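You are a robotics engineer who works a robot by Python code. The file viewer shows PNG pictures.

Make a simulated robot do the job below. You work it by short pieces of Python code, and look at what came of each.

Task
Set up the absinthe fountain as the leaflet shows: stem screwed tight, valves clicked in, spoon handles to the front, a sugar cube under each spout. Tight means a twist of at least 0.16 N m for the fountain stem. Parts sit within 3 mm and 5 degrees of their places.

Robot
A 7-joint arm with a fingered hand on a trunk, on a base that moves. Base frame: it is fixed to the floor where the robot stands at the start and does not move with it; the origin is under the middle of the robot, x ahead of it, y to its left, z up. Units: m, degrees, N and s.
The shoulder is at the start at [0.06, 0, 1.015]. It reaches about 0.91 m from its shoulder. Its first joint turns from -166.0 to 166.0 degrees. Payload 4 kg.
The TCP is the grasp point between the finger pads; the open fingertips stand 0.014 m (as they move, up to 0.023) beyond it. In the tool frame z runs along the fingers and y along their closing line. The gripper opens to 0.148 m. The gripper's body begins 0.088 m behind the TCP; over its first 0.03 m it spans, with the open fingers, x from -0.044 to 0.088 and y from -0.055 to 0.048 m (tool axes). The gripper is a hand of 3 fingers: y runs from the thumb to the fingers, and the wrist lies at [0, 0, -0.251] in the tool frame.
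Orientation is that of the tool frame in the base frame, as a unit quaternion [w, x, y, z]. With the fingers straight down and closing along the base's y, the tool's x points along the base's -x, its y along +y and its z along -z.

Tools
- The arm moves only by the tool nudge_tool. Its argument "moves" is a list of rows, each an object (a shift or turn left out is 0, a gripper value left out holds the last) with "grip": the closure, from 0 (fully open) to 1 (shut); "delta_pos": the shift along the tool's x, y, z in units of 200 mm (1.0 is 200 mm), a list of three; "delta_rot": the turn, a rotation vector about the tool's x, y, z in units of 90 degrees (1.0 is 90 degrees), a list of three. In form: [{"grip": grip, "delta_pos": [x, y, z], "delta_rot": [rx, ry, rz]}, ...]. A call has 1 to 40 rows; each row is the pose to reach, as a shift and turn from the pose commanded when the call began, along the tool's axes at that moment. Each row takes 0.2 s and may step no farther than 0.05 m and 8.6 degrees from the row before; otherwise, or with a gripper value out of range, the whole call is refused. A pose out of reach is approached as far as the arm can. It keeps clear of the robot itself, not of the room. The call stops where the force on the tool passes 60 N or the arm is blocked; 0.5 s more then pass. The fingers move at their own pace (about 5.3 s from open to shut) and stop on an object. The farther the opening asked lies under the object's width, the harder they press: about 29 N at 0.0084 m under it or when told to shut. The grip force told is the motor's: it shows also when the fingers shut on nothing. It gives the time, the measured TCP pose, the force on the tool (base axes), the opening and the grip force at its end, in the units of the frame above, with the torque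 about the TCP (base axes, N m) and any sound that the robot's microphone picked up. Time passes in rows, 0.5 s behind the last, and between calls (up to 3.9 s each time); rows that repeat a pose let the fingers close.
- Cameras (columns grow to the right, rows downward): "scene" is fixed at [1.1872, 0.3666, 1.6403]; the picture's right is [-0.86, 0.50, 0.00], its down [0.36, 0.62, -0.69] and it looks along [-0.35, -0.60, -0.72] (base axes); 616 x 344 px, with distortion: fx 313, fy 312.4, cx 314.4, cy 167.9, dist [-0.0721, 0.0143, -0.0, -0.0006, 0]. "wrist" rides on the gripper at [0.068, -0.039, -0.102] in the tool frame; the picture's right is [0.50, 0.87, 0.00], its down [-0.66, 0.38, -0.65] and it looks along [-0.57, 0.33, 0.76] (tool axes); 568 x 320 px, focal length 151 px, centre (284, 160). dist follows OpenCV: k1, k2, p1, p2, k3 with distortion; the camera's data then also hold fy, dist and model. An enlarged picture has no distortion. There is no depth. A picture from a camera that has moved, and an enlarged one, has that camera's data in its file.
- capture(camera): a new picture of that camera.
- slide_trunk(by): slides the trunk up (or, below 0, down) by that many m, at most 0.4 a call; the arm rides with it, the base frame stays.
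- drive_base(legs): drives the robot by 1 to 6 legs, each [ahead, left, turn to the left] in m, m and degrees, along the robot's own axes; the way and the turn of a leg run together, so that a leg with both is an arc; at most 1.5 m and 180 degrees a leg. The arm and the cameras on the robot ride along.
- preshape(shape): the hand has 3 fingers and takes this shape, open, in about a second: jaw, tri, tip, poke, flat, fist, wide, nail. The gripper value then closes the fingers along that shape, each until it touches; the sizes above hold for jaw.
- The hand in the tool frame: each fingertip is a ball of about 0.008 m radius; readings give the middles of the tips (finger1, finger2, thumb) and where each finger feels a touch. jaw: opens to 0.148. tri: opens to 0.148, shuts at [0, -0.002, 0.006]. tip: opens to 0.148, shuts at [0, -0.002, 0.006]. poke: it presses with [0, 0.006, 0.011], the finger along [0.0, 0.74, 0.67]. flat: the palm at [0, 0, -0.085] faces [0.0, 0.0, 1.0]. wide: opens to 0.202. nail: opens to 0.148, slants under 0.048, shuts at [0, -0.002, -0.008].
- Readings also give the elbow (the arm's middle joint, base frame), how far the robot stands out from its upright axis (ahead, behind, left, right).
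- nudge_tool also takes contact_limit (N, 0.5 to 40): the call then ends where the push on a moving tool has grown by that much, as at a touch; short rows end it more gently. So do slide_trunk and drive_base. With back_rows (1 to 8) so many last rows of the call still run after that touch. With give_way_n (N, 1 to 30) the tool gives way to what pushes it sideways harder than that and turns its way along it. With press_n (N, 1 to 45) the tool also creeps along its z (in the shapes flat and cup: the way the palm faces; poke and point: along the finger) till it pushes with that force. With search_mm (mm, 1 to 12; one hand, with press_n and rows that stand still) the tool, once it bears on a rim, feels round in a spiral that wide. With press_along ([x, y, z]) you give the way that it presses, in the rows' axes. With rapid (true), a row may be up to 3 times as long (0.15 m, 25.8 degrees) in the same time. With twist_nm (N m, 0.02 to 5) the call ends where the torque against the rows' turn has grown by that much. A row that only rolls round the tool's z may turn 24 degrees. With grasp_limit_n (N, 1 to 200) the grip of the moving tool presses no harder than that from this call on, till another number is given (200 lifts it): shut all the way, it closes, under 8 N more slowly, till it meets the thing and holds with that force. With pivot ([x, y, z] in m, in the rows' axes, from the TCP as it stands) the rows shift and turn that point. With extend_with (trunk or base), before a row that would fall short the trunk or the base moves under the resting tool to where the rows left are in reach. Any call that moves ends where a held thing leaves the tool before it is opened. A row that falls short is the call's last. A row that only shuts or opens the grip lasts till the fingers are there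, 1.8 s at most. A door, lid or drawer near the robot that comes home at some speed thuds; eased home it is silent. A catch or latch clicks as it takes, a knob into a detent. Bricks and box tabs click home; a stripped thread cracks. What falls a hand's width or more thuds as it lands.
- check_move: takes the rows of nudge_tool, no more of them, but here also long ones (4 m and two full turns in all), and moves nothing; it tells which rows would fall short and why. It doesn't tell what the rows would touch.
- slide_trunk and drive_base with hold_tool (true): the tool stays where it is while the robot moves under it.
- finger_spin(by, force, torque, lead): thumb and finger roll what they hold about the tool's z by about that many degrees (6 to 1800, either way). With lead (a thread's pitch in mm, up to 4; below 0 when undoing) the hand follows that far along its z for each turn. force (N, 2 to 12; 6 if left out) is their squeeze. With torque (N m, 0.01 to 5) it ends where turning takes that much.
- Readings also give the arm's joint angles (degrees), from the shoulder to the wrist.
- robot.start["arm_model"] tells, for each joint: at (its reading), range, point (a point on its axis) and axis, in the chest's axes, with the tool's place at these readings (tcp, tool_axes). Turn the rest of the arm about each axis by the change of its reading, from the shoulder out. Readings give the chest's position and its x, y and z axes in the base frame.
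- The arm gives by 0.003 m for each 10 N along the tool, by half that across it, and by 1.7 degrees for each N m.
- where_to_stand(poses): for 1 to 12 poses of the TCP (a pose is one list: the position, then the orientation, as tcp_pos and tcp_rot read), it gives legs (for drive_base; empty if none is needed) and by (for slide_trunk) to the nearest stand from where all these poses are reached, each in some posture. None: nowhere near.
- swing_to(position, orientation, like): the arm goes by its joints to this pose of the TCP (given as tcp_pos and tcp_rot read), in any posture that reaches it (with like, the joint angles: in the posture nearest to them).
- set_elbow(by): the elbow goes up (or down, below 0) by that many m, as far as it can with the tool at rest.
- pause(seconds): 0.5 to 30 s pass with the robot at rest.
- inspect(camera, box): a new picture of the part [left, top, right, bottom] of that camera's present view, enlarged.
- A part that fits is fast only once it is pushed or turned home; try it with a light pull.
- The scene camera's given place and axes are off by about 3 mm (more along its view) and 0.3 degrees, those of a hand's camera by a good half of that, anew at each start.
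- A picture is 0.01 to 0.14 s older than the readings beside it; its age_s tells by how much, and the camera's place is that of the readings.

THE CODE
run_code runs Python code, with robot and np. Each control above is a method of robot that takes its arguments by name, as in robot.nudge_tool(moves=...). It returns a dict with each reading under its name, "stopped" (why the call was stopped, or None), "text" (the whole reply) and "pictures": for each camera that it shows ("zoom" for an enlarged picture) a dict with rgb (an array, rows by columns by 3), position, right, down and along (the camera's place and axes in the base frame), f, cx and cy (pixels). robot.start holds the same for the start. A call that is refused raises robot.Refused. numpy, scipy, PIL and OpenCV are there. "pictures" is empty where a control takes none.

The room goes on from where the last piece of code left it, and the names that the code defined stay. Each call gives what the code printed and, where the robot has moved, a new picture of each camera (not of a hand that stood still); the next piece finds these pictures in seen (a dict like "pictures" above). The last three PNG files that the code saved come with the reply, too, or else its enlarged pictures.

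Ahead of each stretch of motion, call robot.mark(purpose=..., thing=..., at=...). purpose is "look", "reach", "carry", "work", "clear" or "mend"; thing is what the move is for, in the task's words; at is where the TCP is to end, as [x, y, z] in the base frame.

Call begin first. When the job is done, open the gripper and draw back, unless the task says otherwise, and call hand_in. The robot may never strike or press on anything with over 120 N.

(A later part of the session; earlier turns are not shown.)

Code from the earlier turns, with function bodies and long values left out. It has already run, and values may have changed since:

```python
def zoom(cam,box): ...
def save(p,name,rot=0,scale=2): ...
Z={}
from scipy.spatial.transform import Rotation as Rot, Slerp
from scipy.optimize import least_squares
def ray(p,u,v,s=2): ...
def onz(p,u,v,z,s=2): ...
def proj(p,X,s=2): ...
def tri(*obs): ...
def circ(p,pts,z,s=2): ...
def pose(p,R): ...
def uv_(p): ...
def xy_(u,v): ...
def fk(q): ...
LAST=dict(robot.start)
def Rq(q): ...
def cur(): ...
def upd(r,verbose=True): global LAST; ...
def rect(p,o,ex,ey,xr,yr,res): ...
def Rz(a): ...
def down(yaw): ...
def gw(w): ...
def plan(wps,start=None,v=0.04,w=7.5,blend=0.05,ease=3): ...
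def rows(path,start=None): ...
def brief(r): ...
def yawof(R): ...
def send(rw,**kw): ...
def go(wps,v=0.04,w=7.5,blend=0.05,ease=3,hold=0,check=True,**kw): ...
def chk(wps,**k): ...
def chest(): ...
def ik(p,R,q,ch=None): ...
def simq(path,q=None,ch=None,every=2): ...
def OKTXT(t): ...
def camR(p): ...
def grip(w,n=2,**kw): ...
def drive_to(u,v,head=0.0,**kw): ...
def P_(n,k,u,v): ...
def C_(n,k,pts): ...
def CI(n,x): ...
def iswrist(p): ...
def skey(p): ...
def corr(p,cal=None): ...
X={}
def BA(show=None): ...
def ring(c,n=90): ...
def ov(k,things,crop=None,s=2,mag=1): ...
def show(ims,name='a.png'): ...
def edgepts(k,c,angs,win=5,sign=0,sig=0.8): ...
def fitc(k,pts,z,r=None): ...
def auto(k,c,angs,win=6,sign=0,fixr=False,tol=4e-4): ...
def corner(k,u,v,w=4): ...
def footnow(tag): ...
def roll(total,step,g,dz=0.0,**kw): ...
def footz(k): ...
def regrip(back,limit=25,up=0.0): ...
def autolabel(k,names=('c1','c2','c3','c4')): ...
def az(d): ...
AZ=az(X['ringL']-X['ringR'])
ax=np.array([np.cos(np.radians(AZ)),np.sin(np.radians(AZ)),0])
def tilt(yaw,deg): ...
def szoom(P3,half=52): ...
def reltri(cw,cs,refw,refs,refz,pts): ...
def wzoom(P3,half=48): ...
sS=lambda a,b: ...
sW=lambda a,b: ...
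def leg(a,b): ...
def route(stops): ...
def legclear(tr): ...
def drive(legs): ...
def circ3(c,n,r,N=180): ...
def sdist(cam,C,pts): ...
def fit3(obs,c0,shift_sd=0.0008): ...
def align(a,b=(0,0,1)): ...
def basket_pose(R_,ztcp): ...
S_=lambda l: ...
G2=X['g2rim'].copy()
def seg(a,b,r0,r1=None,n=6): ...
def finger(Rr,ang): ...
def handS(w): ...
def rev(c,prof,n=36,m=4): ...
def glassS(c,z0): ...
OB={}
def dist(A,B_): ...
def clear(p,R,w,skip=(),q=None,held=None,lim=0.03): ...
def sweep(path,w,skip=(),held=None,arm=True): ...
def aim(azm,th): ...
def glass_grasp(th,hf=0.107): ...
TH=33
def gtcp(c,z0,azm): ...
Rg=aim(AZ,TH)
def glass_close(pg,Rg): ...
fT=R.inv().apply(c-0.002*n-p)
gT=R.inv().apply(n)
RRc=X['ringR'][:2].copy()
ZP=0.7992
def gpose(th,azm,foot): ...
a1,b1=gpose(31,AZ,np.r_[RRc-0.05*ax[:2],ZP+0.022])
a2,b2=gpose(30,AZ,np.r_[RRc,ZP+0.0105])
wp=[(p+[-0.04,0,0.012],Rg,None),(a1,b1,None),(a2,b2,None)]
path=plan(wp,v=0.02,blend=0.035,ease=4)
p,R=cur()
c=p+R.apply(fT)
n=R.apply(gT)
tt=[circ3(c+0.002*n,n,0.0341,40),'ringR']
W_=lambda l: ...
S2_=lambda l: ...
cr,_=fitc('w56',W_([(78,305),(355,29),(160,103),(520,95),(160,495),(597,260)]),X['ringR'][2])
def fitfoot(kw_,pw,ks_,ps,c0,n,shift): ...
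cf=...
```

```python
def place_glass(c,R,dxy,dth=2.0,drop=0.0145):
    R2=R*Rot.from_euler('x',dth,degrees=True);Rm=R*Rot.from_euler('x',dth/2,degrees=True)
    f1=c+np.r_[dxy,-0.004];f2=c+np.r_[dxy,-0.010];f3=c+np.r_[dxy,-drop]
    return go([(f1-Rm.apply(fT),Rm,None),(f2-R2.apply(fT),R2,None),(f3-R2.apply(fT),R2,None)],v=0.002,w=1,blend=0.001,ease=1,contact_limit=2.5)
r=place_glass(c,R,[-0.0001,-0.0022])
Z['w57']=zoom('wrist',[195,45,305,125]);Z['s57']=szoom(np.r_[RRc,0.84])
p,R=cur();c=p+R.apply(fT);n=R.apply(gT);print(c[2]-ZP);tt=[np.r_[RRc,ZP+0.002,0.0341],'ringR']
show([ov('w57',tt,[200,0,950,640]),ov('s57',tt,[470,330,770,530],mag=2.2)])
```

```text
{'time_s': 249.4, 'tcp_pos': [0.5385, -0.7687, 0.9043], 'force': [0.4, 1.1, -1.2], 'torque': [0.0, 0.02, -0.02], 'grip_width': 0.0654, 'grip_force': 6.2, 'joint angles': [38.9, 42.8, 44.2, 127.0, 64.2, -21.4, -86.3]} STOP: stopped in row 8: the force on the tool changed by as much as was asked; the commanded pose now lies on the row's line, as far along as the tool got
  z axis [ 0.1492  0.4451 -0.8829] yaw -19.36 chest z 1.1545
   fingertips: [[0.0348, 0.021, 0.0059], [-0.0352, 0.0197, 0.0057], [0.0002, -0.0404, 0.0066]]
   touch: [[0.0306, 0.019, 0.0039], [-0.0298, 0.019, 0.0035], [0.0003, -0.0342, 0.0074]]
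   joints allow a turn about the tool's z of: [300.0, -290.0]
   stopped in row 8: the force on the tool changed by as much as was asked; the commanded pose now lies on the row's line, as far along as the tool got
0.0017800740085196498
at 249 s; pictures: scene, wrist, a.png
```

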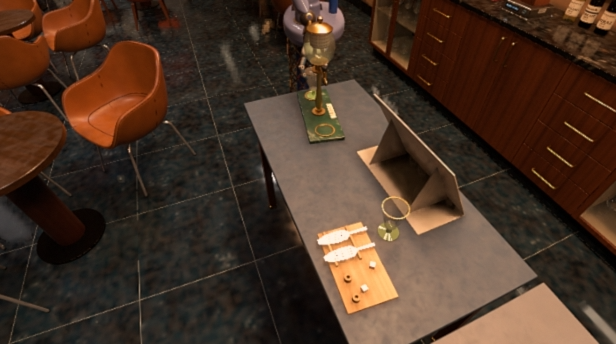

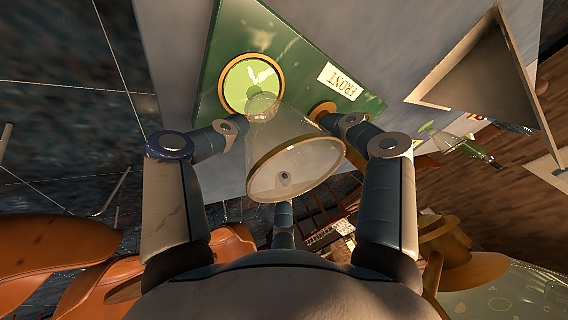

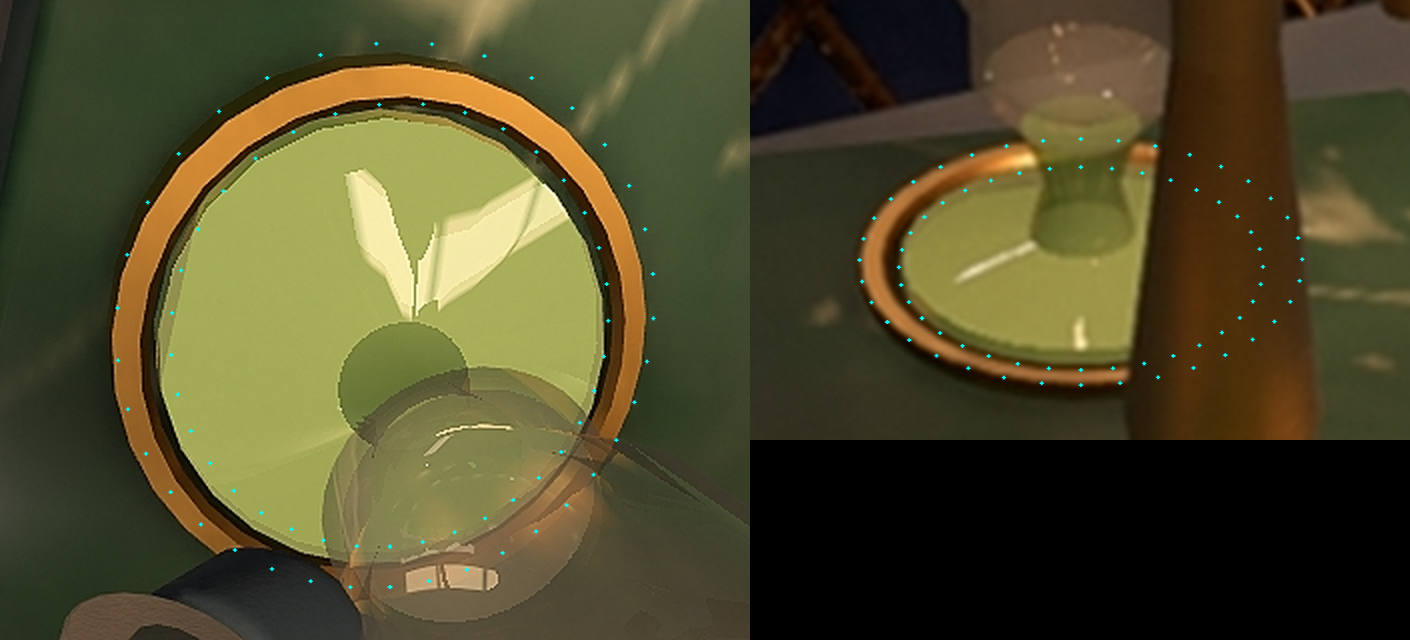

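```python
robot.mark(purpose='clear',thing='glass',at=[0.51,-0.85,1.0])
def release_glass(out,extra=()):
    p,R=cur();z=R.apply([0,0,1])
    wp=[(p-0.06*z+0.008*out,R,gw(0.115)),(p-0.10*z+0.04*out,R,gw(0.115))]+list(extra)
    path=plan(wp,v=0.025,blend=0.03);sweep(path,0.11,arm=False)
    path=[(p,R,gw(0.072)),(p,R,gw(0.078)),(p,R,gw(0.085)),(p,R,gw(0.115)),(p,R,gw(0.115))]+path
    return send(rows(path))
OB['gR']=glassS(RRc,ZP)
r=release_glass(-ax)
Z['w58']=zoom('wrist',[200,20,350,150]);Z['s58']=szoom(np.r_[RRc,0.86])
tt=[np.r_[RRc,ZP+0.002,0.0341],'ringR',np.r_[RRc,ZP+0.1285,0.0406]]
show([ov('w58',tt,[250,0,900,640]),ov('s58',tt,[470,100,770,560],mag=1.4)])
```

```text
q end [ 39.  43.  44. 127.  64. -21. -86.] worst {'f1-gR': (6.6, 1), 'f2-gR': (8.7, 1), 'th-gR': (26.0, 0), 'body-pipeR': (5.9, 0)}
{'time_s': 254.1, 'tcp_pos': [0.5097, -0.8508, 0.9927], 'force': [-0.2, 0.1, 0.4], 'torque': [-0.03, -0.02, 0.02], 'grip_width': 0.114, 'grip_force': 0.0, 'joint angles': [48.6, 12.7, 47.6, 143.2, 98.4, -3.3, -111.6]} STOP: None
  z axis [ 0.1514  0.4465 -0.8819] yaw -19.38 chest z 1.1548
   fingertips: [[0.0557, 0.0324, 0.0056], [-0.0549, 0.0318, 0.0062], [0.0002, -0.065, 0.0059]]
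   joints allow a turn about the tool's z of: [340.0, -60.0]
at 254 s; pictures: scene, wrist, a.png
```

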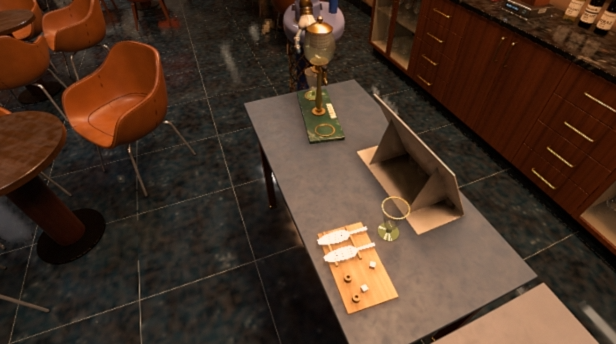

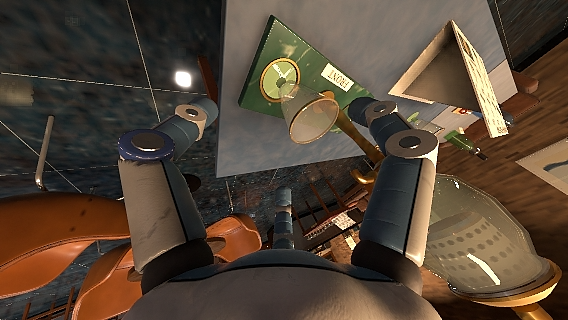

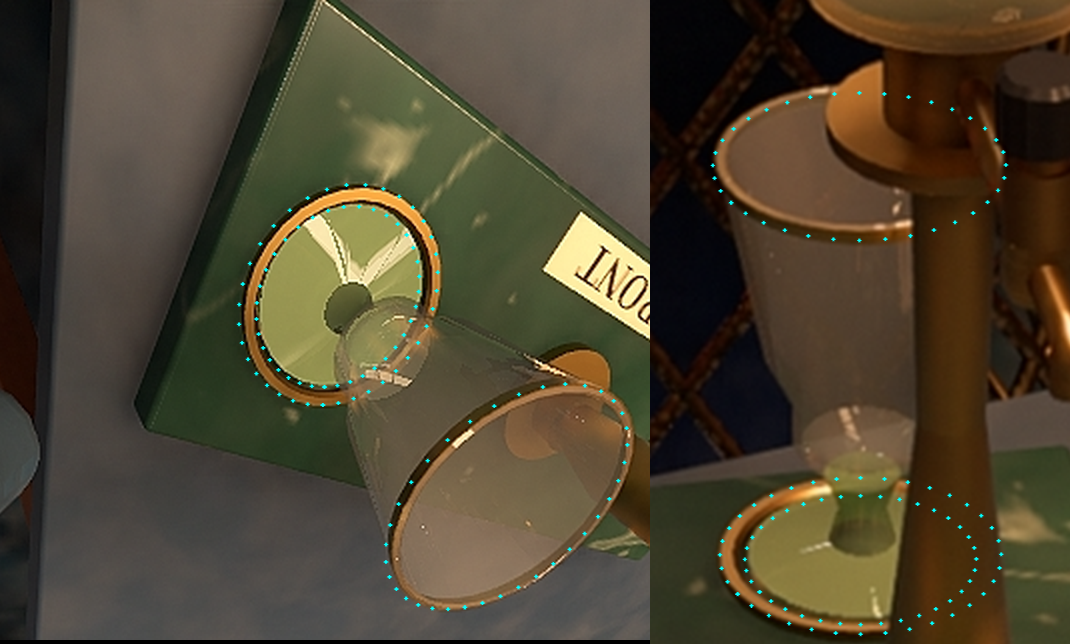

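```python
robot.mark(purpose='reach',thing='second glass',at=[0.709,0.013,0.882])
wp=[([0.51,-0.87,1.16],down(-75),None)]
path=plan(wp,v=0.03);sweep(path,0.115)
r=go(wp,v=0.03)
legs,tr=route([(-0.33,-0.20,42),(-0.37,0.30,12),(-0.155,0.60,12)]);print(legs,legclear(tr))
x0,y0,h0=LAST['robot x, y, heading'];p,R=cur();worst={}
for x,y,h in tr[::3]:
    T=Rz(h-h0);pp=np.r_[x,y,0]+T.apply(p-[x0,y0,0])
    for k,d in clear(pp,T*R,0.115,lim=0.06).items(): worst[k]=min(d,worst.get(k,99))
print(worst)
```

```text
q end [  75.   18.   87.  107.  161.  -73. -115.] worst {}
{'time_s': 256.8, 'tcp_pos': [0.5095, -0.8684, 1.1602], 'force': [1.1, -0.6, 0.8], 'torque': [0.0, 0.01, 0.0], 'grip_width': 0.114, 'grip_force': 0.1, 'joint angles': [72.9, 32.1, 96.0, 106.4, 147.5, -79.4, -101.9]} STOP: None
  z axis [ 0.0007 -0.0056 -1.    ] yaw -75.05 chest z 1.1539
   fingertips: [[0.0557, 0.0324, 0.0056], [-0.0568, 0.0319, 0.006], [0.0002, -0.065, 0.0059]]
   joints allow a turn about the tool's z of: [290.0, -100.0]
[[-0.0227812321243705, 0.48192307705045595, -20.0], [0.2554185179004979, 0.43839385382815754, -30.0], [0.3039107413987459, 0.20943557783352998, 0.0]] [0.1222 0.1231 0.1515]
{}
at 257 s; pictures: scene, wrist
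```

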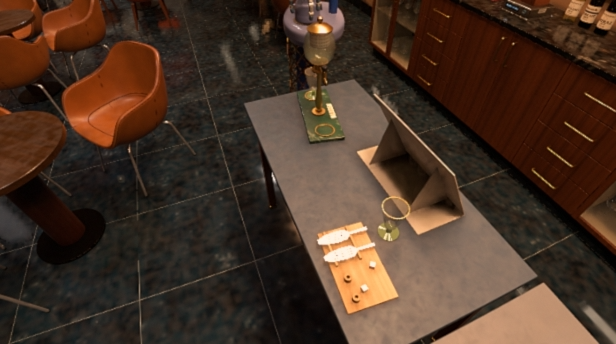

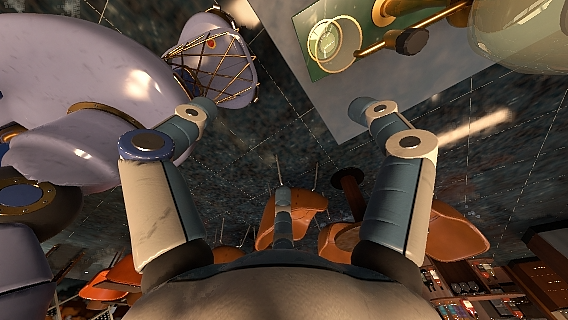

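```python
Z['w59']=zoom('wrist',[285,0,450,100])
r=drive(legs)
Rg=aim(AZ+180,TH);pg=gtcp(G2,0.781,AZ+180);pre=pg-Rg.apply([0,0,0.05])
via=np.array([0.76,0.06,1.13]);Rvia=aim(AZ+180,10)
qa=np.array(r['joint angles']);qb,e=ik(via,Rvia,[-15,40,0,60,0,80,130]);print(qb,e)
q2,e=ik(pg,Rg,qb);print(q2,e);q3,e=ik(gtcp(X['ringL'],ZP,AZ+180),Rg,q2);print(q3,e)
path=chk([(via,Rvia,None),(pre-Rg.apply([0,0,0.06]),Rg,None),(pre,Rg,None)],v=0.035);sweep(path,0.115)
```

```text
{'time_s': 265.1, 'tcp_pos': [0.6199, -0.1279, 1.1589], 'force': [-0.4, -0.6, 0.0], 'torque': [-0.04, 0.05, 0.01], 'grip_width': 0.114, 'grip_force': 0.1, 'joint angles': [72.8, 32.1, 95.9, 106.4, 147.5, -79.4, -101.9]} STOP: None
  z axis [-0.0053 -0.0028 -1.    ] yaw -124.82 chest z 1.1543
   fingertips: [[0.0557, 0.0324, 0.0056], [-0.0568, 0.0319, 0.006], [0.0002, -0.065, 0.0059]]
  base [0.1966, -0.2111, 12.4] [-0.1443  0.5904] [0.516, 0.341, 0.312, 0.308]
[-19.2278  48.8245  -3.7578  42.5711  -3.7858  96.095  138.4013] 0.06572764135564248
[-26.2589  67.5614  -8.5862  58.4429 -11.314   81.3667 147.4758] 0.02856624875598586
[ 16.8943  47.2095 -23.1619 104.6943 -30.2192  33.5844 114.8016] 0.07784582568282598
19 rows: every row is in reach
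fingertips at the last pose, as now bent (base frame): [[0.762, -0.008, 0.936], [0.655, 0.03, 0.936], [0.737, 0.088, 0.883]]
q end [  -8.   73.   40.   49.  129. -100.  -17.] worst {'f1-g2': (22.6, 18), 'f2-g2': (22.6, 18)}
at 265 s; pictures: scene, wrist, 378_zoom.png
```

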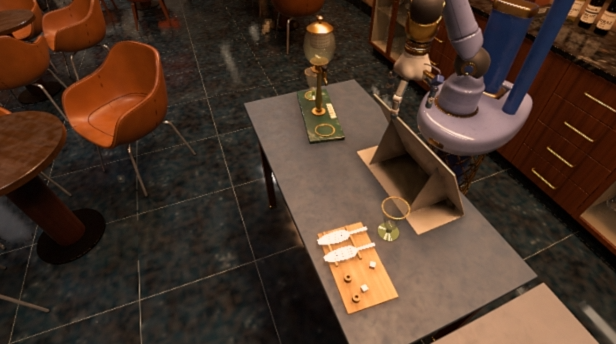

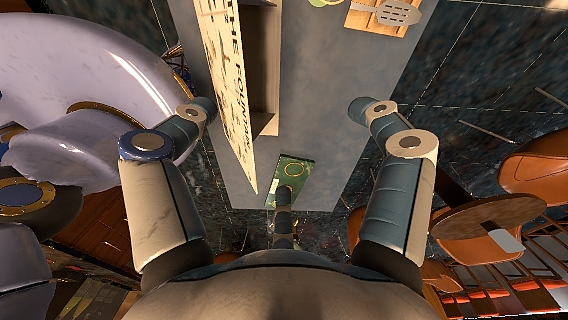

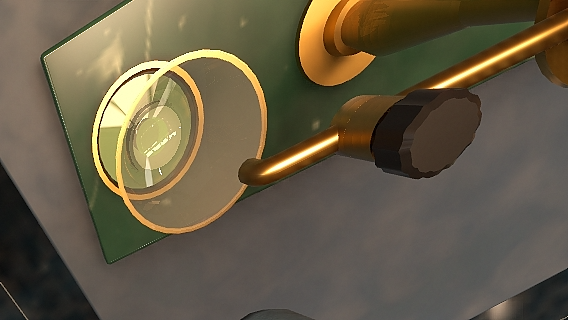

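```python
r=go([(via,Rvia,None),(pre-Rg.apply([0,0,0.06]),Rg,None),(pre,Rg,None)],v=0.033,hold=1);print(r['elbow'])
Z['w60']=zoom('wrist',[190,45,378,200])
c,g=auto('w60',np.r_[G2[:2],0.7826,0.0341],np.arange(-60,130,10),win=6,fixr=True);print(c[:2]-G2[:2],len(g))
show([ov('w60',['g2rim','g2foot'],[200,0,950,640])])
```

```text
{'time_s': 269.4, 'tcp_pos': [0.7194, 0.0387, 0.9234], 'force': [0.2, -0.2, 0.6], 'torque': [0.0, 0.01, 0.01], 'grip_width': 0.114, 'grip_force': 0.1, 'joint angles': [-8.3, 72.6, 39.4, 49.5, 129.1, -99.7, -17.5]} STOP: None
  z axis [-0.1777 -0.5109 -0.841 ] yaw 160.49 chest z 1.1543
   fingertips: [[0.0557, 0.0324, 0.0056], [-0.0568, 0.0319, 0.006], [0.0002, -0.065, 0.0059]]
   joints allow a turn about the tool's z of: [200.0, -160.0]
[0.5511, -0.0647, 1.2254]
[-0.0002 -0.0015] 18
at 269 s; pictures: scene, wrist, a.png
```

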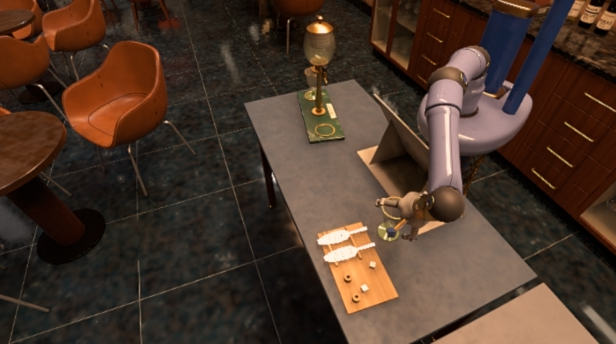

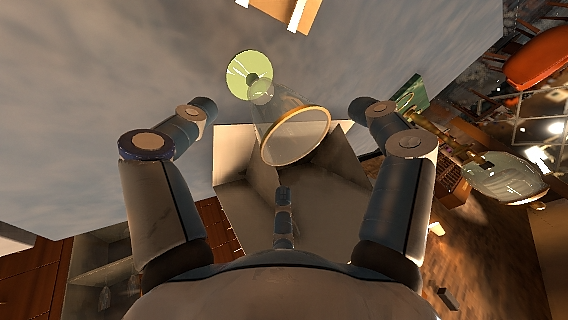

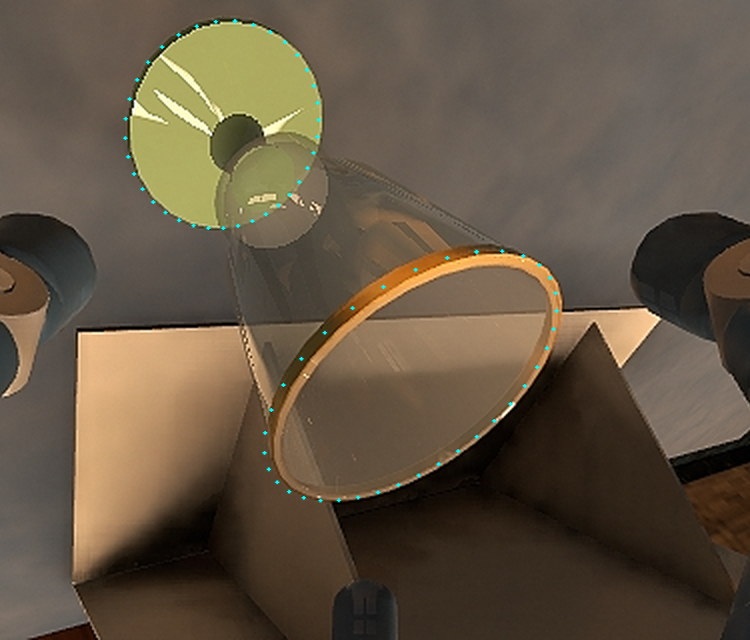

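```python
r=glass_close(pg+[-0.0002,-0.0012,0],Rg);print(r['elbow'])
assert len(r['touch'])==3 and 0.062<r['grip_width']<0.074
robot.mark(purpose='carry',thing='second glass',at=[float(x) for x in gtcp(X['ringL'],ZP,AZ+180)])
p,R=cur()
r=go([(p+[0.005,0,0.036],Rg,None)],v=0.012,ease=2,hold=2)
Z['w61']=zoom('wrist',[185,48,383,212]);Z['s61']=szoom(np.r_[G2[:2],0.87])
p,R=cur();c=p+R.apply(fT);n=R.apply(gT);tt=[circ3(c+0.002*n,n,0.0341,40),circ3(c+0.1287*n,n,0.0406,40)]
show([ov('w61',tt,[230,0,880,640]),ov('s61',tt,[350,50,900,690])])
```

```text
{'time_s': 272.2, 'tcp_pos': [0.7103, 0.0141, 0.8816], 'force': [0.1, -0.4, -0.4], 'torque': [-0.02, 0.0, -0.03], 'grip_width': 0.0872, 'grip_force': 0.0, 'joint angles': [-4.8, 73.3, 38.6, 57.9, 128.3, -93.4, -13.9]} STOP: None
  z axis [-0.1868 -0.516  -0.836 ] yaw 159.95 chest z 1.1543
   mean force: [0.07, 0.15, 0.02]
   fingertips: [[0.0437, 0.0249, 0.0061], [-0.045, 0.0261, 0.0061], [-0.0003, -0.0523, 0.0056]]
   joints allow a turn about the tool's z of: [200.0, -160.0]
{'time_s': 273.6, 'tcp_pos': [0.7105, 0.0143, 0.8813], 'force': [1.1, 0.1, 0.7], 'torque': [0.11, -0.02, 0.03], 'grip_width': 0.0668, 'grip_force': 5.9, 'joint angles': [-4.7, 73.3, 38.6, 58.0, 128.3, -93.3, -13.8]} STOP: None
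  z axis [-0.1868 -0.5137 -0.8374] yaw 159.85 chest z 1.1543
   mean force: [0.46, 0.11, 0.21]
   fingertips: [[0.0356, 0.0205, 0.006], [-0.0353, 0.0197, 0.0055], [0.0002, -0.0422, 0.0067]]
   touch: [[0.0306, 0.0194, 0.0034], [-0.0303, 0.0193, 0.0034], [-0.0002, -0.0369, 0.0082]]
   joints allow a turn about the tool's z of: [200.0, -160.0]
[0.5646, -0.0818, 1.2257]
{'time_s': 275.3, 'tcp_pos': [0.7146, 0.0139, 0.9159], 'force': [-0.7, -0.2, -2.4], 'torque': [0.04, 0.01, 0.03], 'grip_width': 0.0652, 'grip_force': 6.0, 'joint angles': [-4.3, 70.1, 39.5, 57.7, 129.0, -96.3, -15.6]} STOP: None
  z axis [-0.184  -0.5169 -0.836 ] yaw 160.51 chest z 1.1543
   mean force: [0.16, -0.17, -2.08]
   fingertips: [[0.0358, 0.0198, 0.0063], [-0.0353, 0.0197, 0.0055], [0.0002, -0.0411, 0.0057]]
   touch: [[0.0291, 0.0171, 0.0032], [-0.0307, 0.0182, 0.0042], [0.0, -0.0345, 0.0082]]
   joints allow a turn about the tool's z of: [200.0, -160.0]
at 275 s; pictures: scene, wrist, a.png
```

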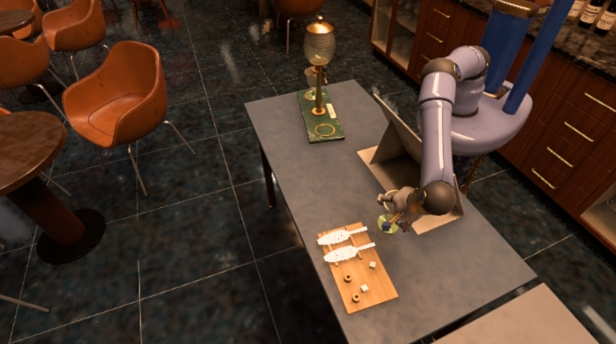

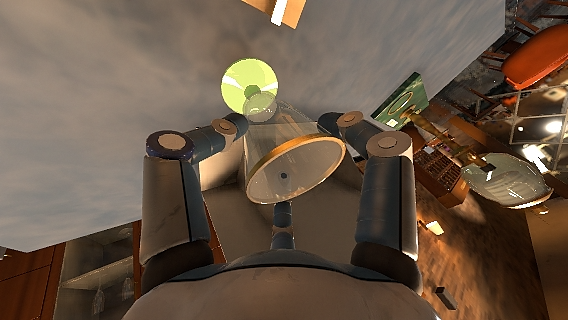

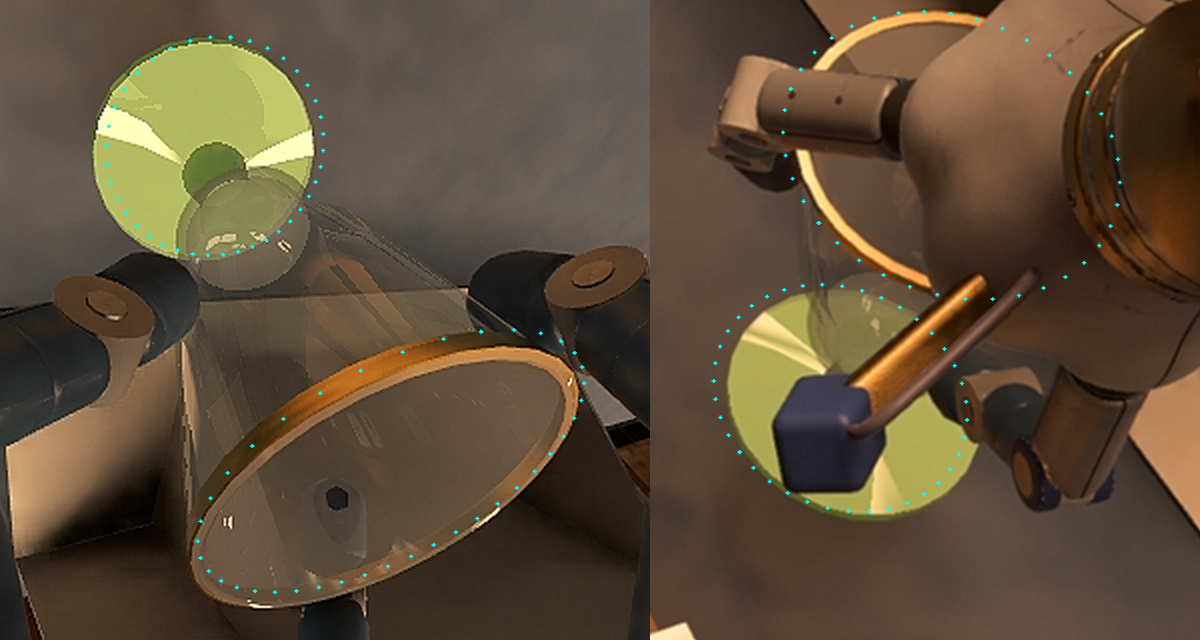

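```python
W_=lambda l:[(a+230,b) for a,b in l];S2_=lambda l:[(350+a-650,50+b) for a,b in l]
c,n=fit3([('w61',0.0341,0,W_([(94,152),(205,41),(314,138),(125,230),(130,72),(282,72)])),('w61',0.0406,0.1277,W_([(192,557),(579,402),(258,608),(440,553),(370,379),(500,346)])),
 ('s61',0.0406,0.1277,S2_([(935,10),(796,150),(860,256)])),('s61',0.0341,0,S2_([(727,385),(865,519),(790,295)]))],np.r_[G2[:2],0.815])
fT=R.inv().apply(c-0.002*n-p);gT=R.inv().apply(n);print(fT,np.degrees(gT))
OB.pop('g2');RLc=X['ringL'][:2].copy()
a1,b1=gpose(31.5,AZ+180,np.r_[RLc+0.06*ax[:2],ZP+0.022]);a2,b2=gpose(30.5,AZ+180,np.r_[RLc,ZP+0.0105])
wp=[([0.705,-0.25,0.935],Rg,None),(a1,b1,None),(a2,b2,None)]
path=chk(wp,v=0.024,blend=0.04,ease=4);sweep(path,0.066)
```

```text
c [0.7102 0.0041 0.8166] tilt deg [2.1324 5.8157] scene shift [-0.1989  0.0217  0.2862] res 1.8
[-0.0007 -0.0464  0.0907] [  0.0041  26.0741 -51.0191]
25 rows: every row is in reach
fingertips at the last pose, as now bent (base frame): [[0.66, -0.532, 0.915], [0.594, -0.508, 0.916], [0.644, -0.47, 0.885]]
q end [ 57.  46.  29. 105. 112. -56. -43.] worst {'body-pipeL': (4.6, 24)}
at 275 s; pictures: scene, wrist
```

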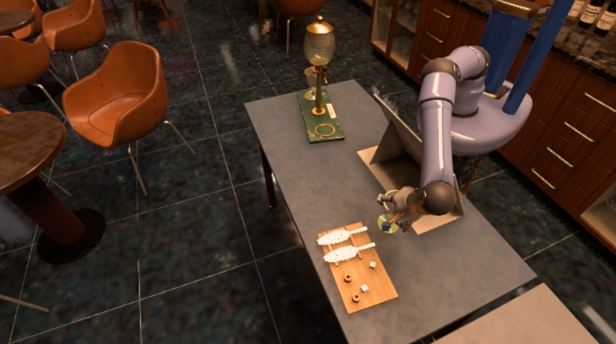

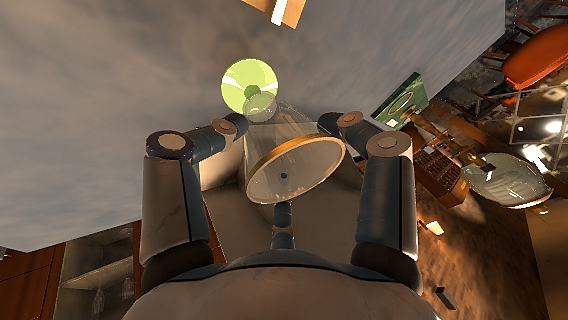

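```python
fT=np.array([0.0002,-0.0460,0.0918])
a1,b1=gpose(31.5,AZ+180,np.r_[RLc+0.06*ax[:2],ZP+0.022]);a2,b2=gpose(31,AZ+180,np.r_[RLc,ZP+0.0105])
r=go([([0.705,-0.25,0.935],Rg,None),(a1,b1,None),(a2,b2,None)],v=0.024,blend=0.04,ease=4,hold=2)
Z['w62']=zoom('wrist',[195,45,305,125]);Z['s62']=szoom(np.r_[RLc,0.84])
p,R=cur();c=p+R.apply(fT);n=R.apply(gT);tt=[circ3(c+0.002*n,n,0.0341,40),'ringL']
show([ov('w62',tt,[200,0,950,640]),ov('s62',tt,[470,330,770,530],mag=2.2)])
```

```text
{'time_s': 280.9, 'tcp_pos': [0.6339, -0.4994, 0.9125], 'force': [-0.7, -0.4, -2.2], 'torque': [0.0, 0.02, 0.04], 'grip_width': 0.065, 'grip_force': 6.1, 'joint angles': [55.9, 45.7, 27.2, 104.8, 113.0, -55.9, -42.9]} STOP: None
  z axis [-0.1759 -0.4801 -0.8594] yaw 160.14 chest z 1.154
   mean force: [-0.21, -0.08, -1.7]
   fingertips: [[0.0352, 0.0217, 0.0059], [-0.0356, 0.0203, 0.0063], [0.0001, -0.0397, 0.007]]
   touch: [[0.0304, 0.0187, 0.0033], [-0.0307, 0.0188, 0.0037], [0.0, -0.0342, 0.008]]
   joints allow a turn about the tool's z of: [250.0, -130.0]
at 281 s; pictures: scene, wrist, a.png
```

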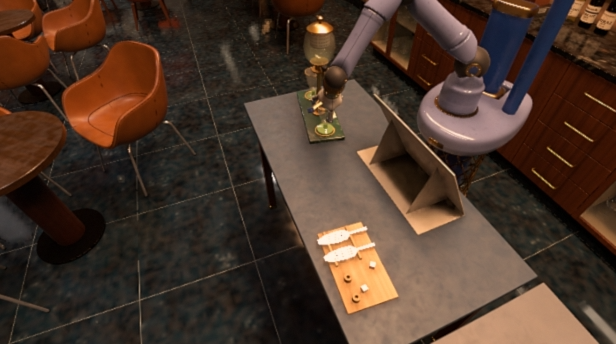

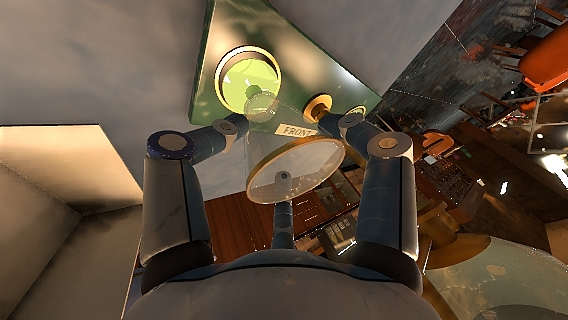

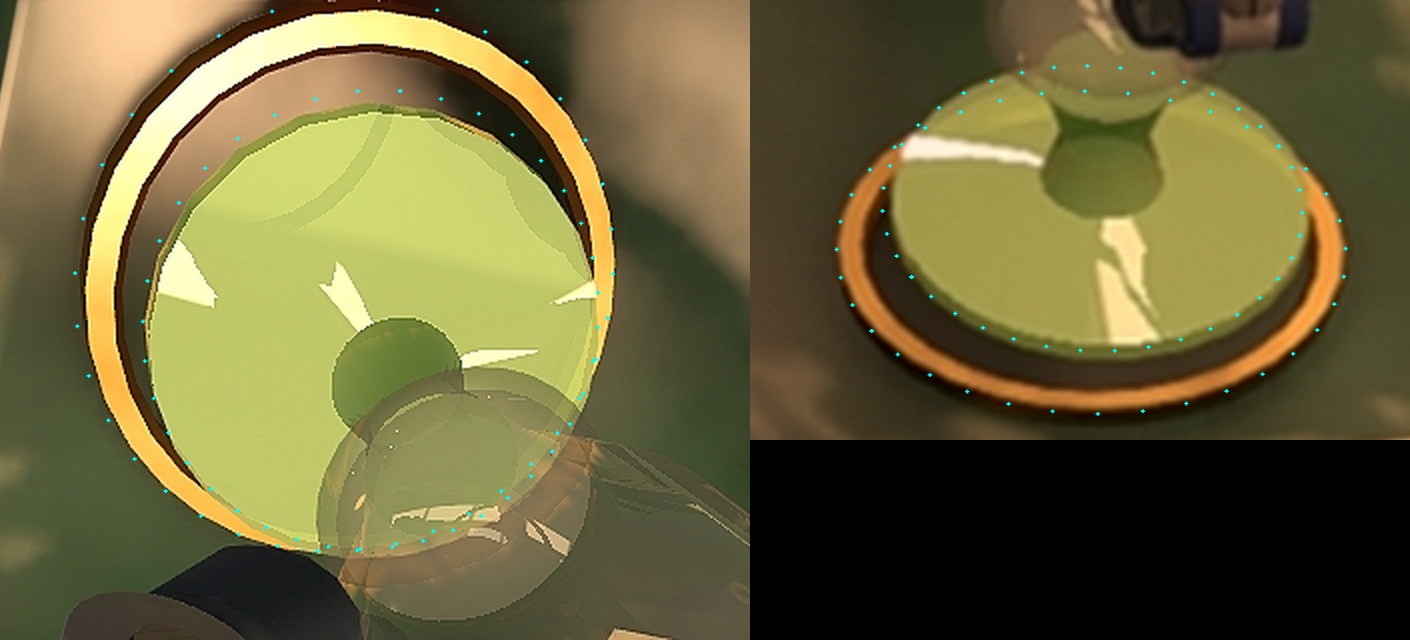

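```python
W_=lambda l:[(a+200,b) for a,b in l];S2_=lambda l:[(470+(a-750)/2.2,330+b/2.2) for a,b in l]
cr,_=fitc('w62',W_([(86,295),(365,11),(160,93),(535,82),(160,480),(613,250)]),X['ringL'][2]);print('ring wrist',cr-X['ringL'])
cf=fitfoot('w62',W_([(151,345),(385,113),(598,320),(220,184),(540,180),(215,500)]),'s62',S2_([(893,200),(1309,205),(1110,347),(960,298),(1250,297)]),c+0.002*n,n,np.r_[cr[:2]-X['ringL'][:2],0])
d=cf[:2]-RLc;print('foot-ring',d,cf[2]-0.002-ZP,'by reading',c[:2]-RLc,c[2]-ZP)
assert np.linalg.norm(d)<0.004
r=place_glass(c,R,-d*0.9,dth=2.3)
Z['w63']=zoom('wrist',[195,45,305,125]);Z['s63']=szoom(np.r_[RLc,0.84])
tt=[np.r_[RLc,ZP+0.002,0.0341]]
show([ov('w63',[],[200,0,950,640],mag=0.7),ov('s63',tt,[470,330,770,530],mag=2.2)])
```

```text
ring wrist [-0.0008 -0.0007  0.     -0.0006]
[ 0.5 -1.4  3.9 -0.4  2.2  3.   1.9  1.7 -3.5  4.1  5.4]
foot-ring [-0.0012  0.0006] 0.012025425189437389 by reading [0.0002 0.0003] 0.01088697102918268
{'time_s': 282.9, 'tcp_pos': [0.6322, -0.505, 0.9028], 'force': [0.4, -0.4, -1.0], 'torque': [-0.01, -0.02, 0.01], 'grip_width': 0.0659, 'grip_force': 5.9, 'joint angles': [57.6, 46.4, 27.3, 104.6, 113.1, -53.6, -44.1]} STOP: stopped in row 7: the force on the tool changed by as much as was asked; the commanded pose now lies on the row's line, as far along as the tool got
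  z axis [-0.1596 -0.4518 -0.8777] yaw 160.21 chest z 1.154
   fingertips: [[0.0352, 0.0217, 0.0059], [-0.0346, 0.0214, 0.0056], [-0.0001, -0.04, 0.0049]]
   touch: [[0.03, 0.0191, 0.0028], [-0.03, 0.0182, 0.0027], [0.0, -0.0342, 0.0068]]
   joints allow a turn about the tool's z of: [250.0, -130.0]
   stopped in row 7: the force on the tool changed by as much as was asked; the commanded pose now lies on the row's line, as far along as the tool got
at 283 s; pictures: scene, wrist, a.png
```

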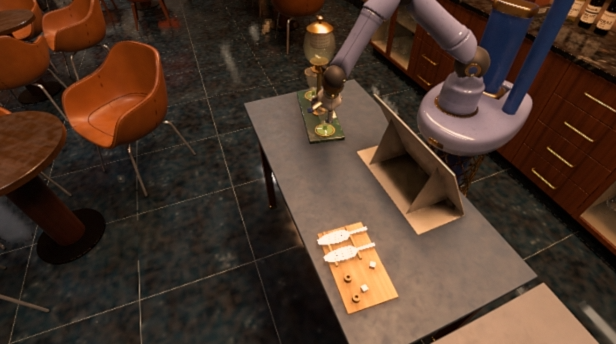

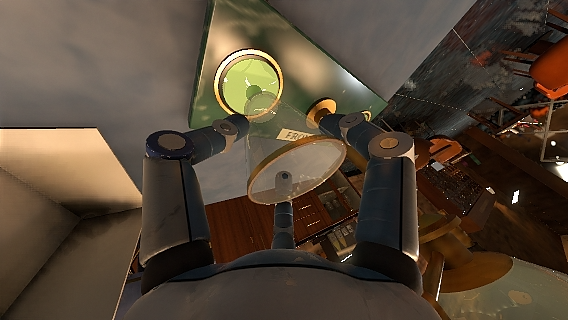

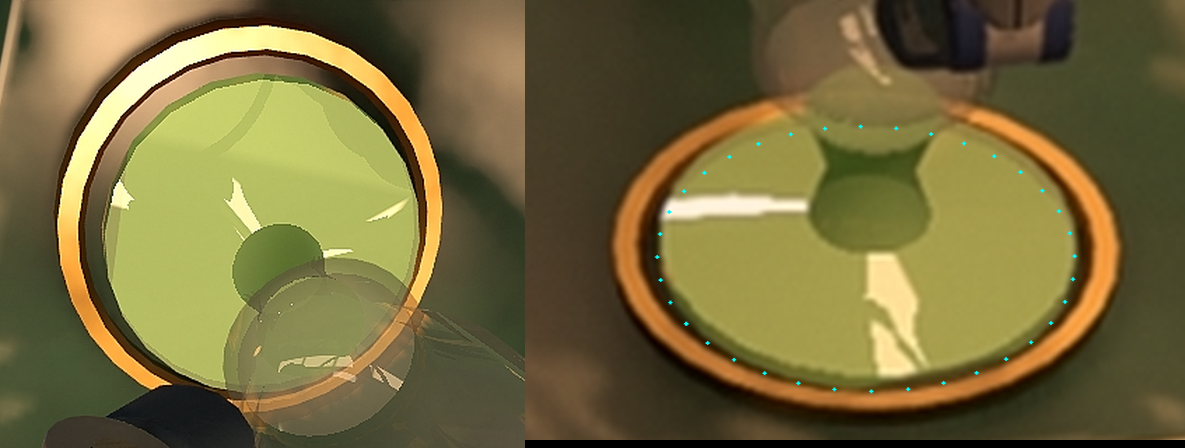

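```python
p,R=cur();d=0.0024*np.array([np.cos(np.radians(55)),np.sin(np.radians(55)),0])
r=go([(p+d+[0,0,0.0003],R,None),(p+d+[0,0,-0.006],R,None)],v=0.0012,blend=0.0005,ease=1,contact_limit=2.5)
Z['w63']=zoom('wrist',[195,45,305,125]);Z['s63']=szoom(np.r_[RLc,0.84])
show([ov('w63',[],[200,0,950,640],mag=0.7),ov('s63',tt,[470,330,770,530],mag=2.2)])
```

```text
{'time_s': 284.4, 'tcp_pos': [0.6347, -0.5027, 0.9032], 'force': [0.1, 0.7, -1.1], 'torque': [0.02, -0.01, 0.01], 'grip_width': 0.0655, 'grip_force': 6.0, 'joint angles': [57.2, 46.6, 27.3, 104.3, 113.2, -53.9, -44.0]} STOP: stopped in row 5: the force on the tool changed by as much as was asked; the commanded pose now lies on the row's line, as far along as the tool got
  z axis [-0.1598 -0.4522 -0.8775] yaw 160.19 chest z 1.154
   fingertips: [[0.0352, 0.0217, 0.0059], [-0.0346, 0.0214, 0.0056], [0.0002, -0.0386, 0.0046]]
   touch: [[0.0307, 0.018, 0.0037], [-0.0299, 0.0194, 0.0047], [-0.0002, -0.0335, 0.0073]]
   joints allow a turn about the tool's z of: [250.0, -130.0]
   stopped in row 5: the force on the tool changed by as much as was asked; the commanded pose now lies on the row's line, as far along as the tool got
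at 284 s; pictures: scene, wrist, a.png
```

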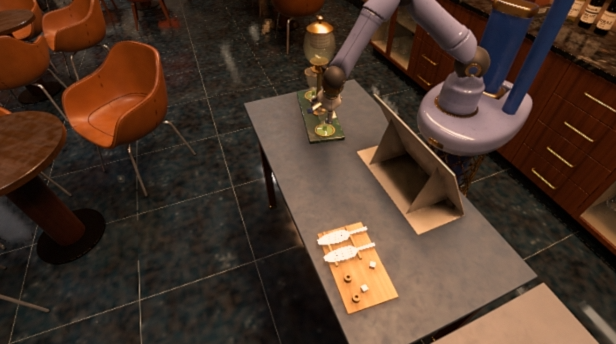

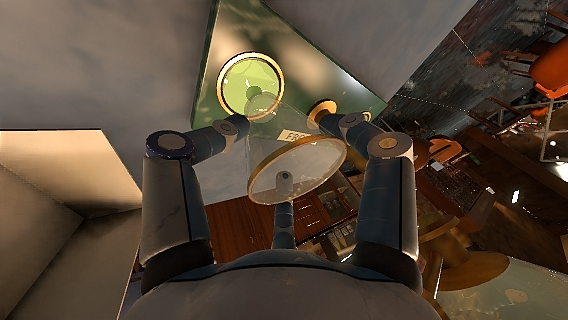

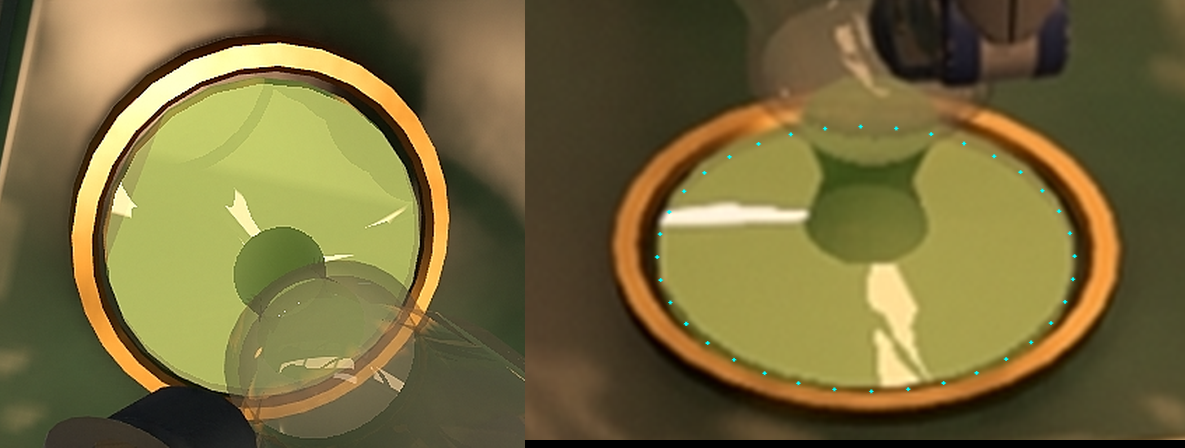

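```python
robot.mark(purpose='clear',thing='second glass',at=[0.665,-0.42,0.99])
OB['gL']=glassS(RLc,ZP)
r=release_glass(ax)
Z['w64']=zoom('wrist',[200,20,350,150]);Z['s64']=szoom(np.r_[RLc,0.86]);Z['sp2']=zoom('scene',[297,212,400,270])
tt=[np.r_[RLc,ZP+0.002,0.0341],'ringL',np.r_[RLc,ZP+0.130,0.0406]]
show([ov('w64',tt,[250,0,900,640]),ov('s64',tt,[470,100,770,560],mag=1.4)],'a.png')
show([ov('sp2',[],[200,130,980,640],mag=1.6)],'b.png');show([ov('w26sp',[],[200,0,900,640],mag=1.6)],'c.png')
```

```text
q end [ 57.  47.  27. 104. 113. -54. -44.] worst {'f1-gL': (9.9, 1), 'f2-gL': (6.0, 1), 'th-gL': (23.5, 0), 'body-pipeL': (5.3, 0)}
{'time_s': 289.1, 'tcp_pos': [0.6641, -0.4207, 0.9928], 'force': [-0.6, 0.4, -0.3], 'torque': [0.02, 0.01, -0.01], 'grip_width': 0.114, 'grip_force': 0.1, 'joint angles': [51.8, 37.4, 34.8, 103.0, 125.0, -65.7, -46.5]} STOP: None
  z axis [-0.1642 -0.4495 -0.8781] yaw 160.34 chest z 1.154
   fingertips: [[0.0559, 0.0317, 0.0067], [-0.0561, 0.0324, 0.0068], [-0.0001, -0.0649, 0.0059]]
   joints allow a turn about the tool's z of: [240.0, -130.0]
at 289 s; pictures: scene, wrist, a.png, b.png, c.png
```

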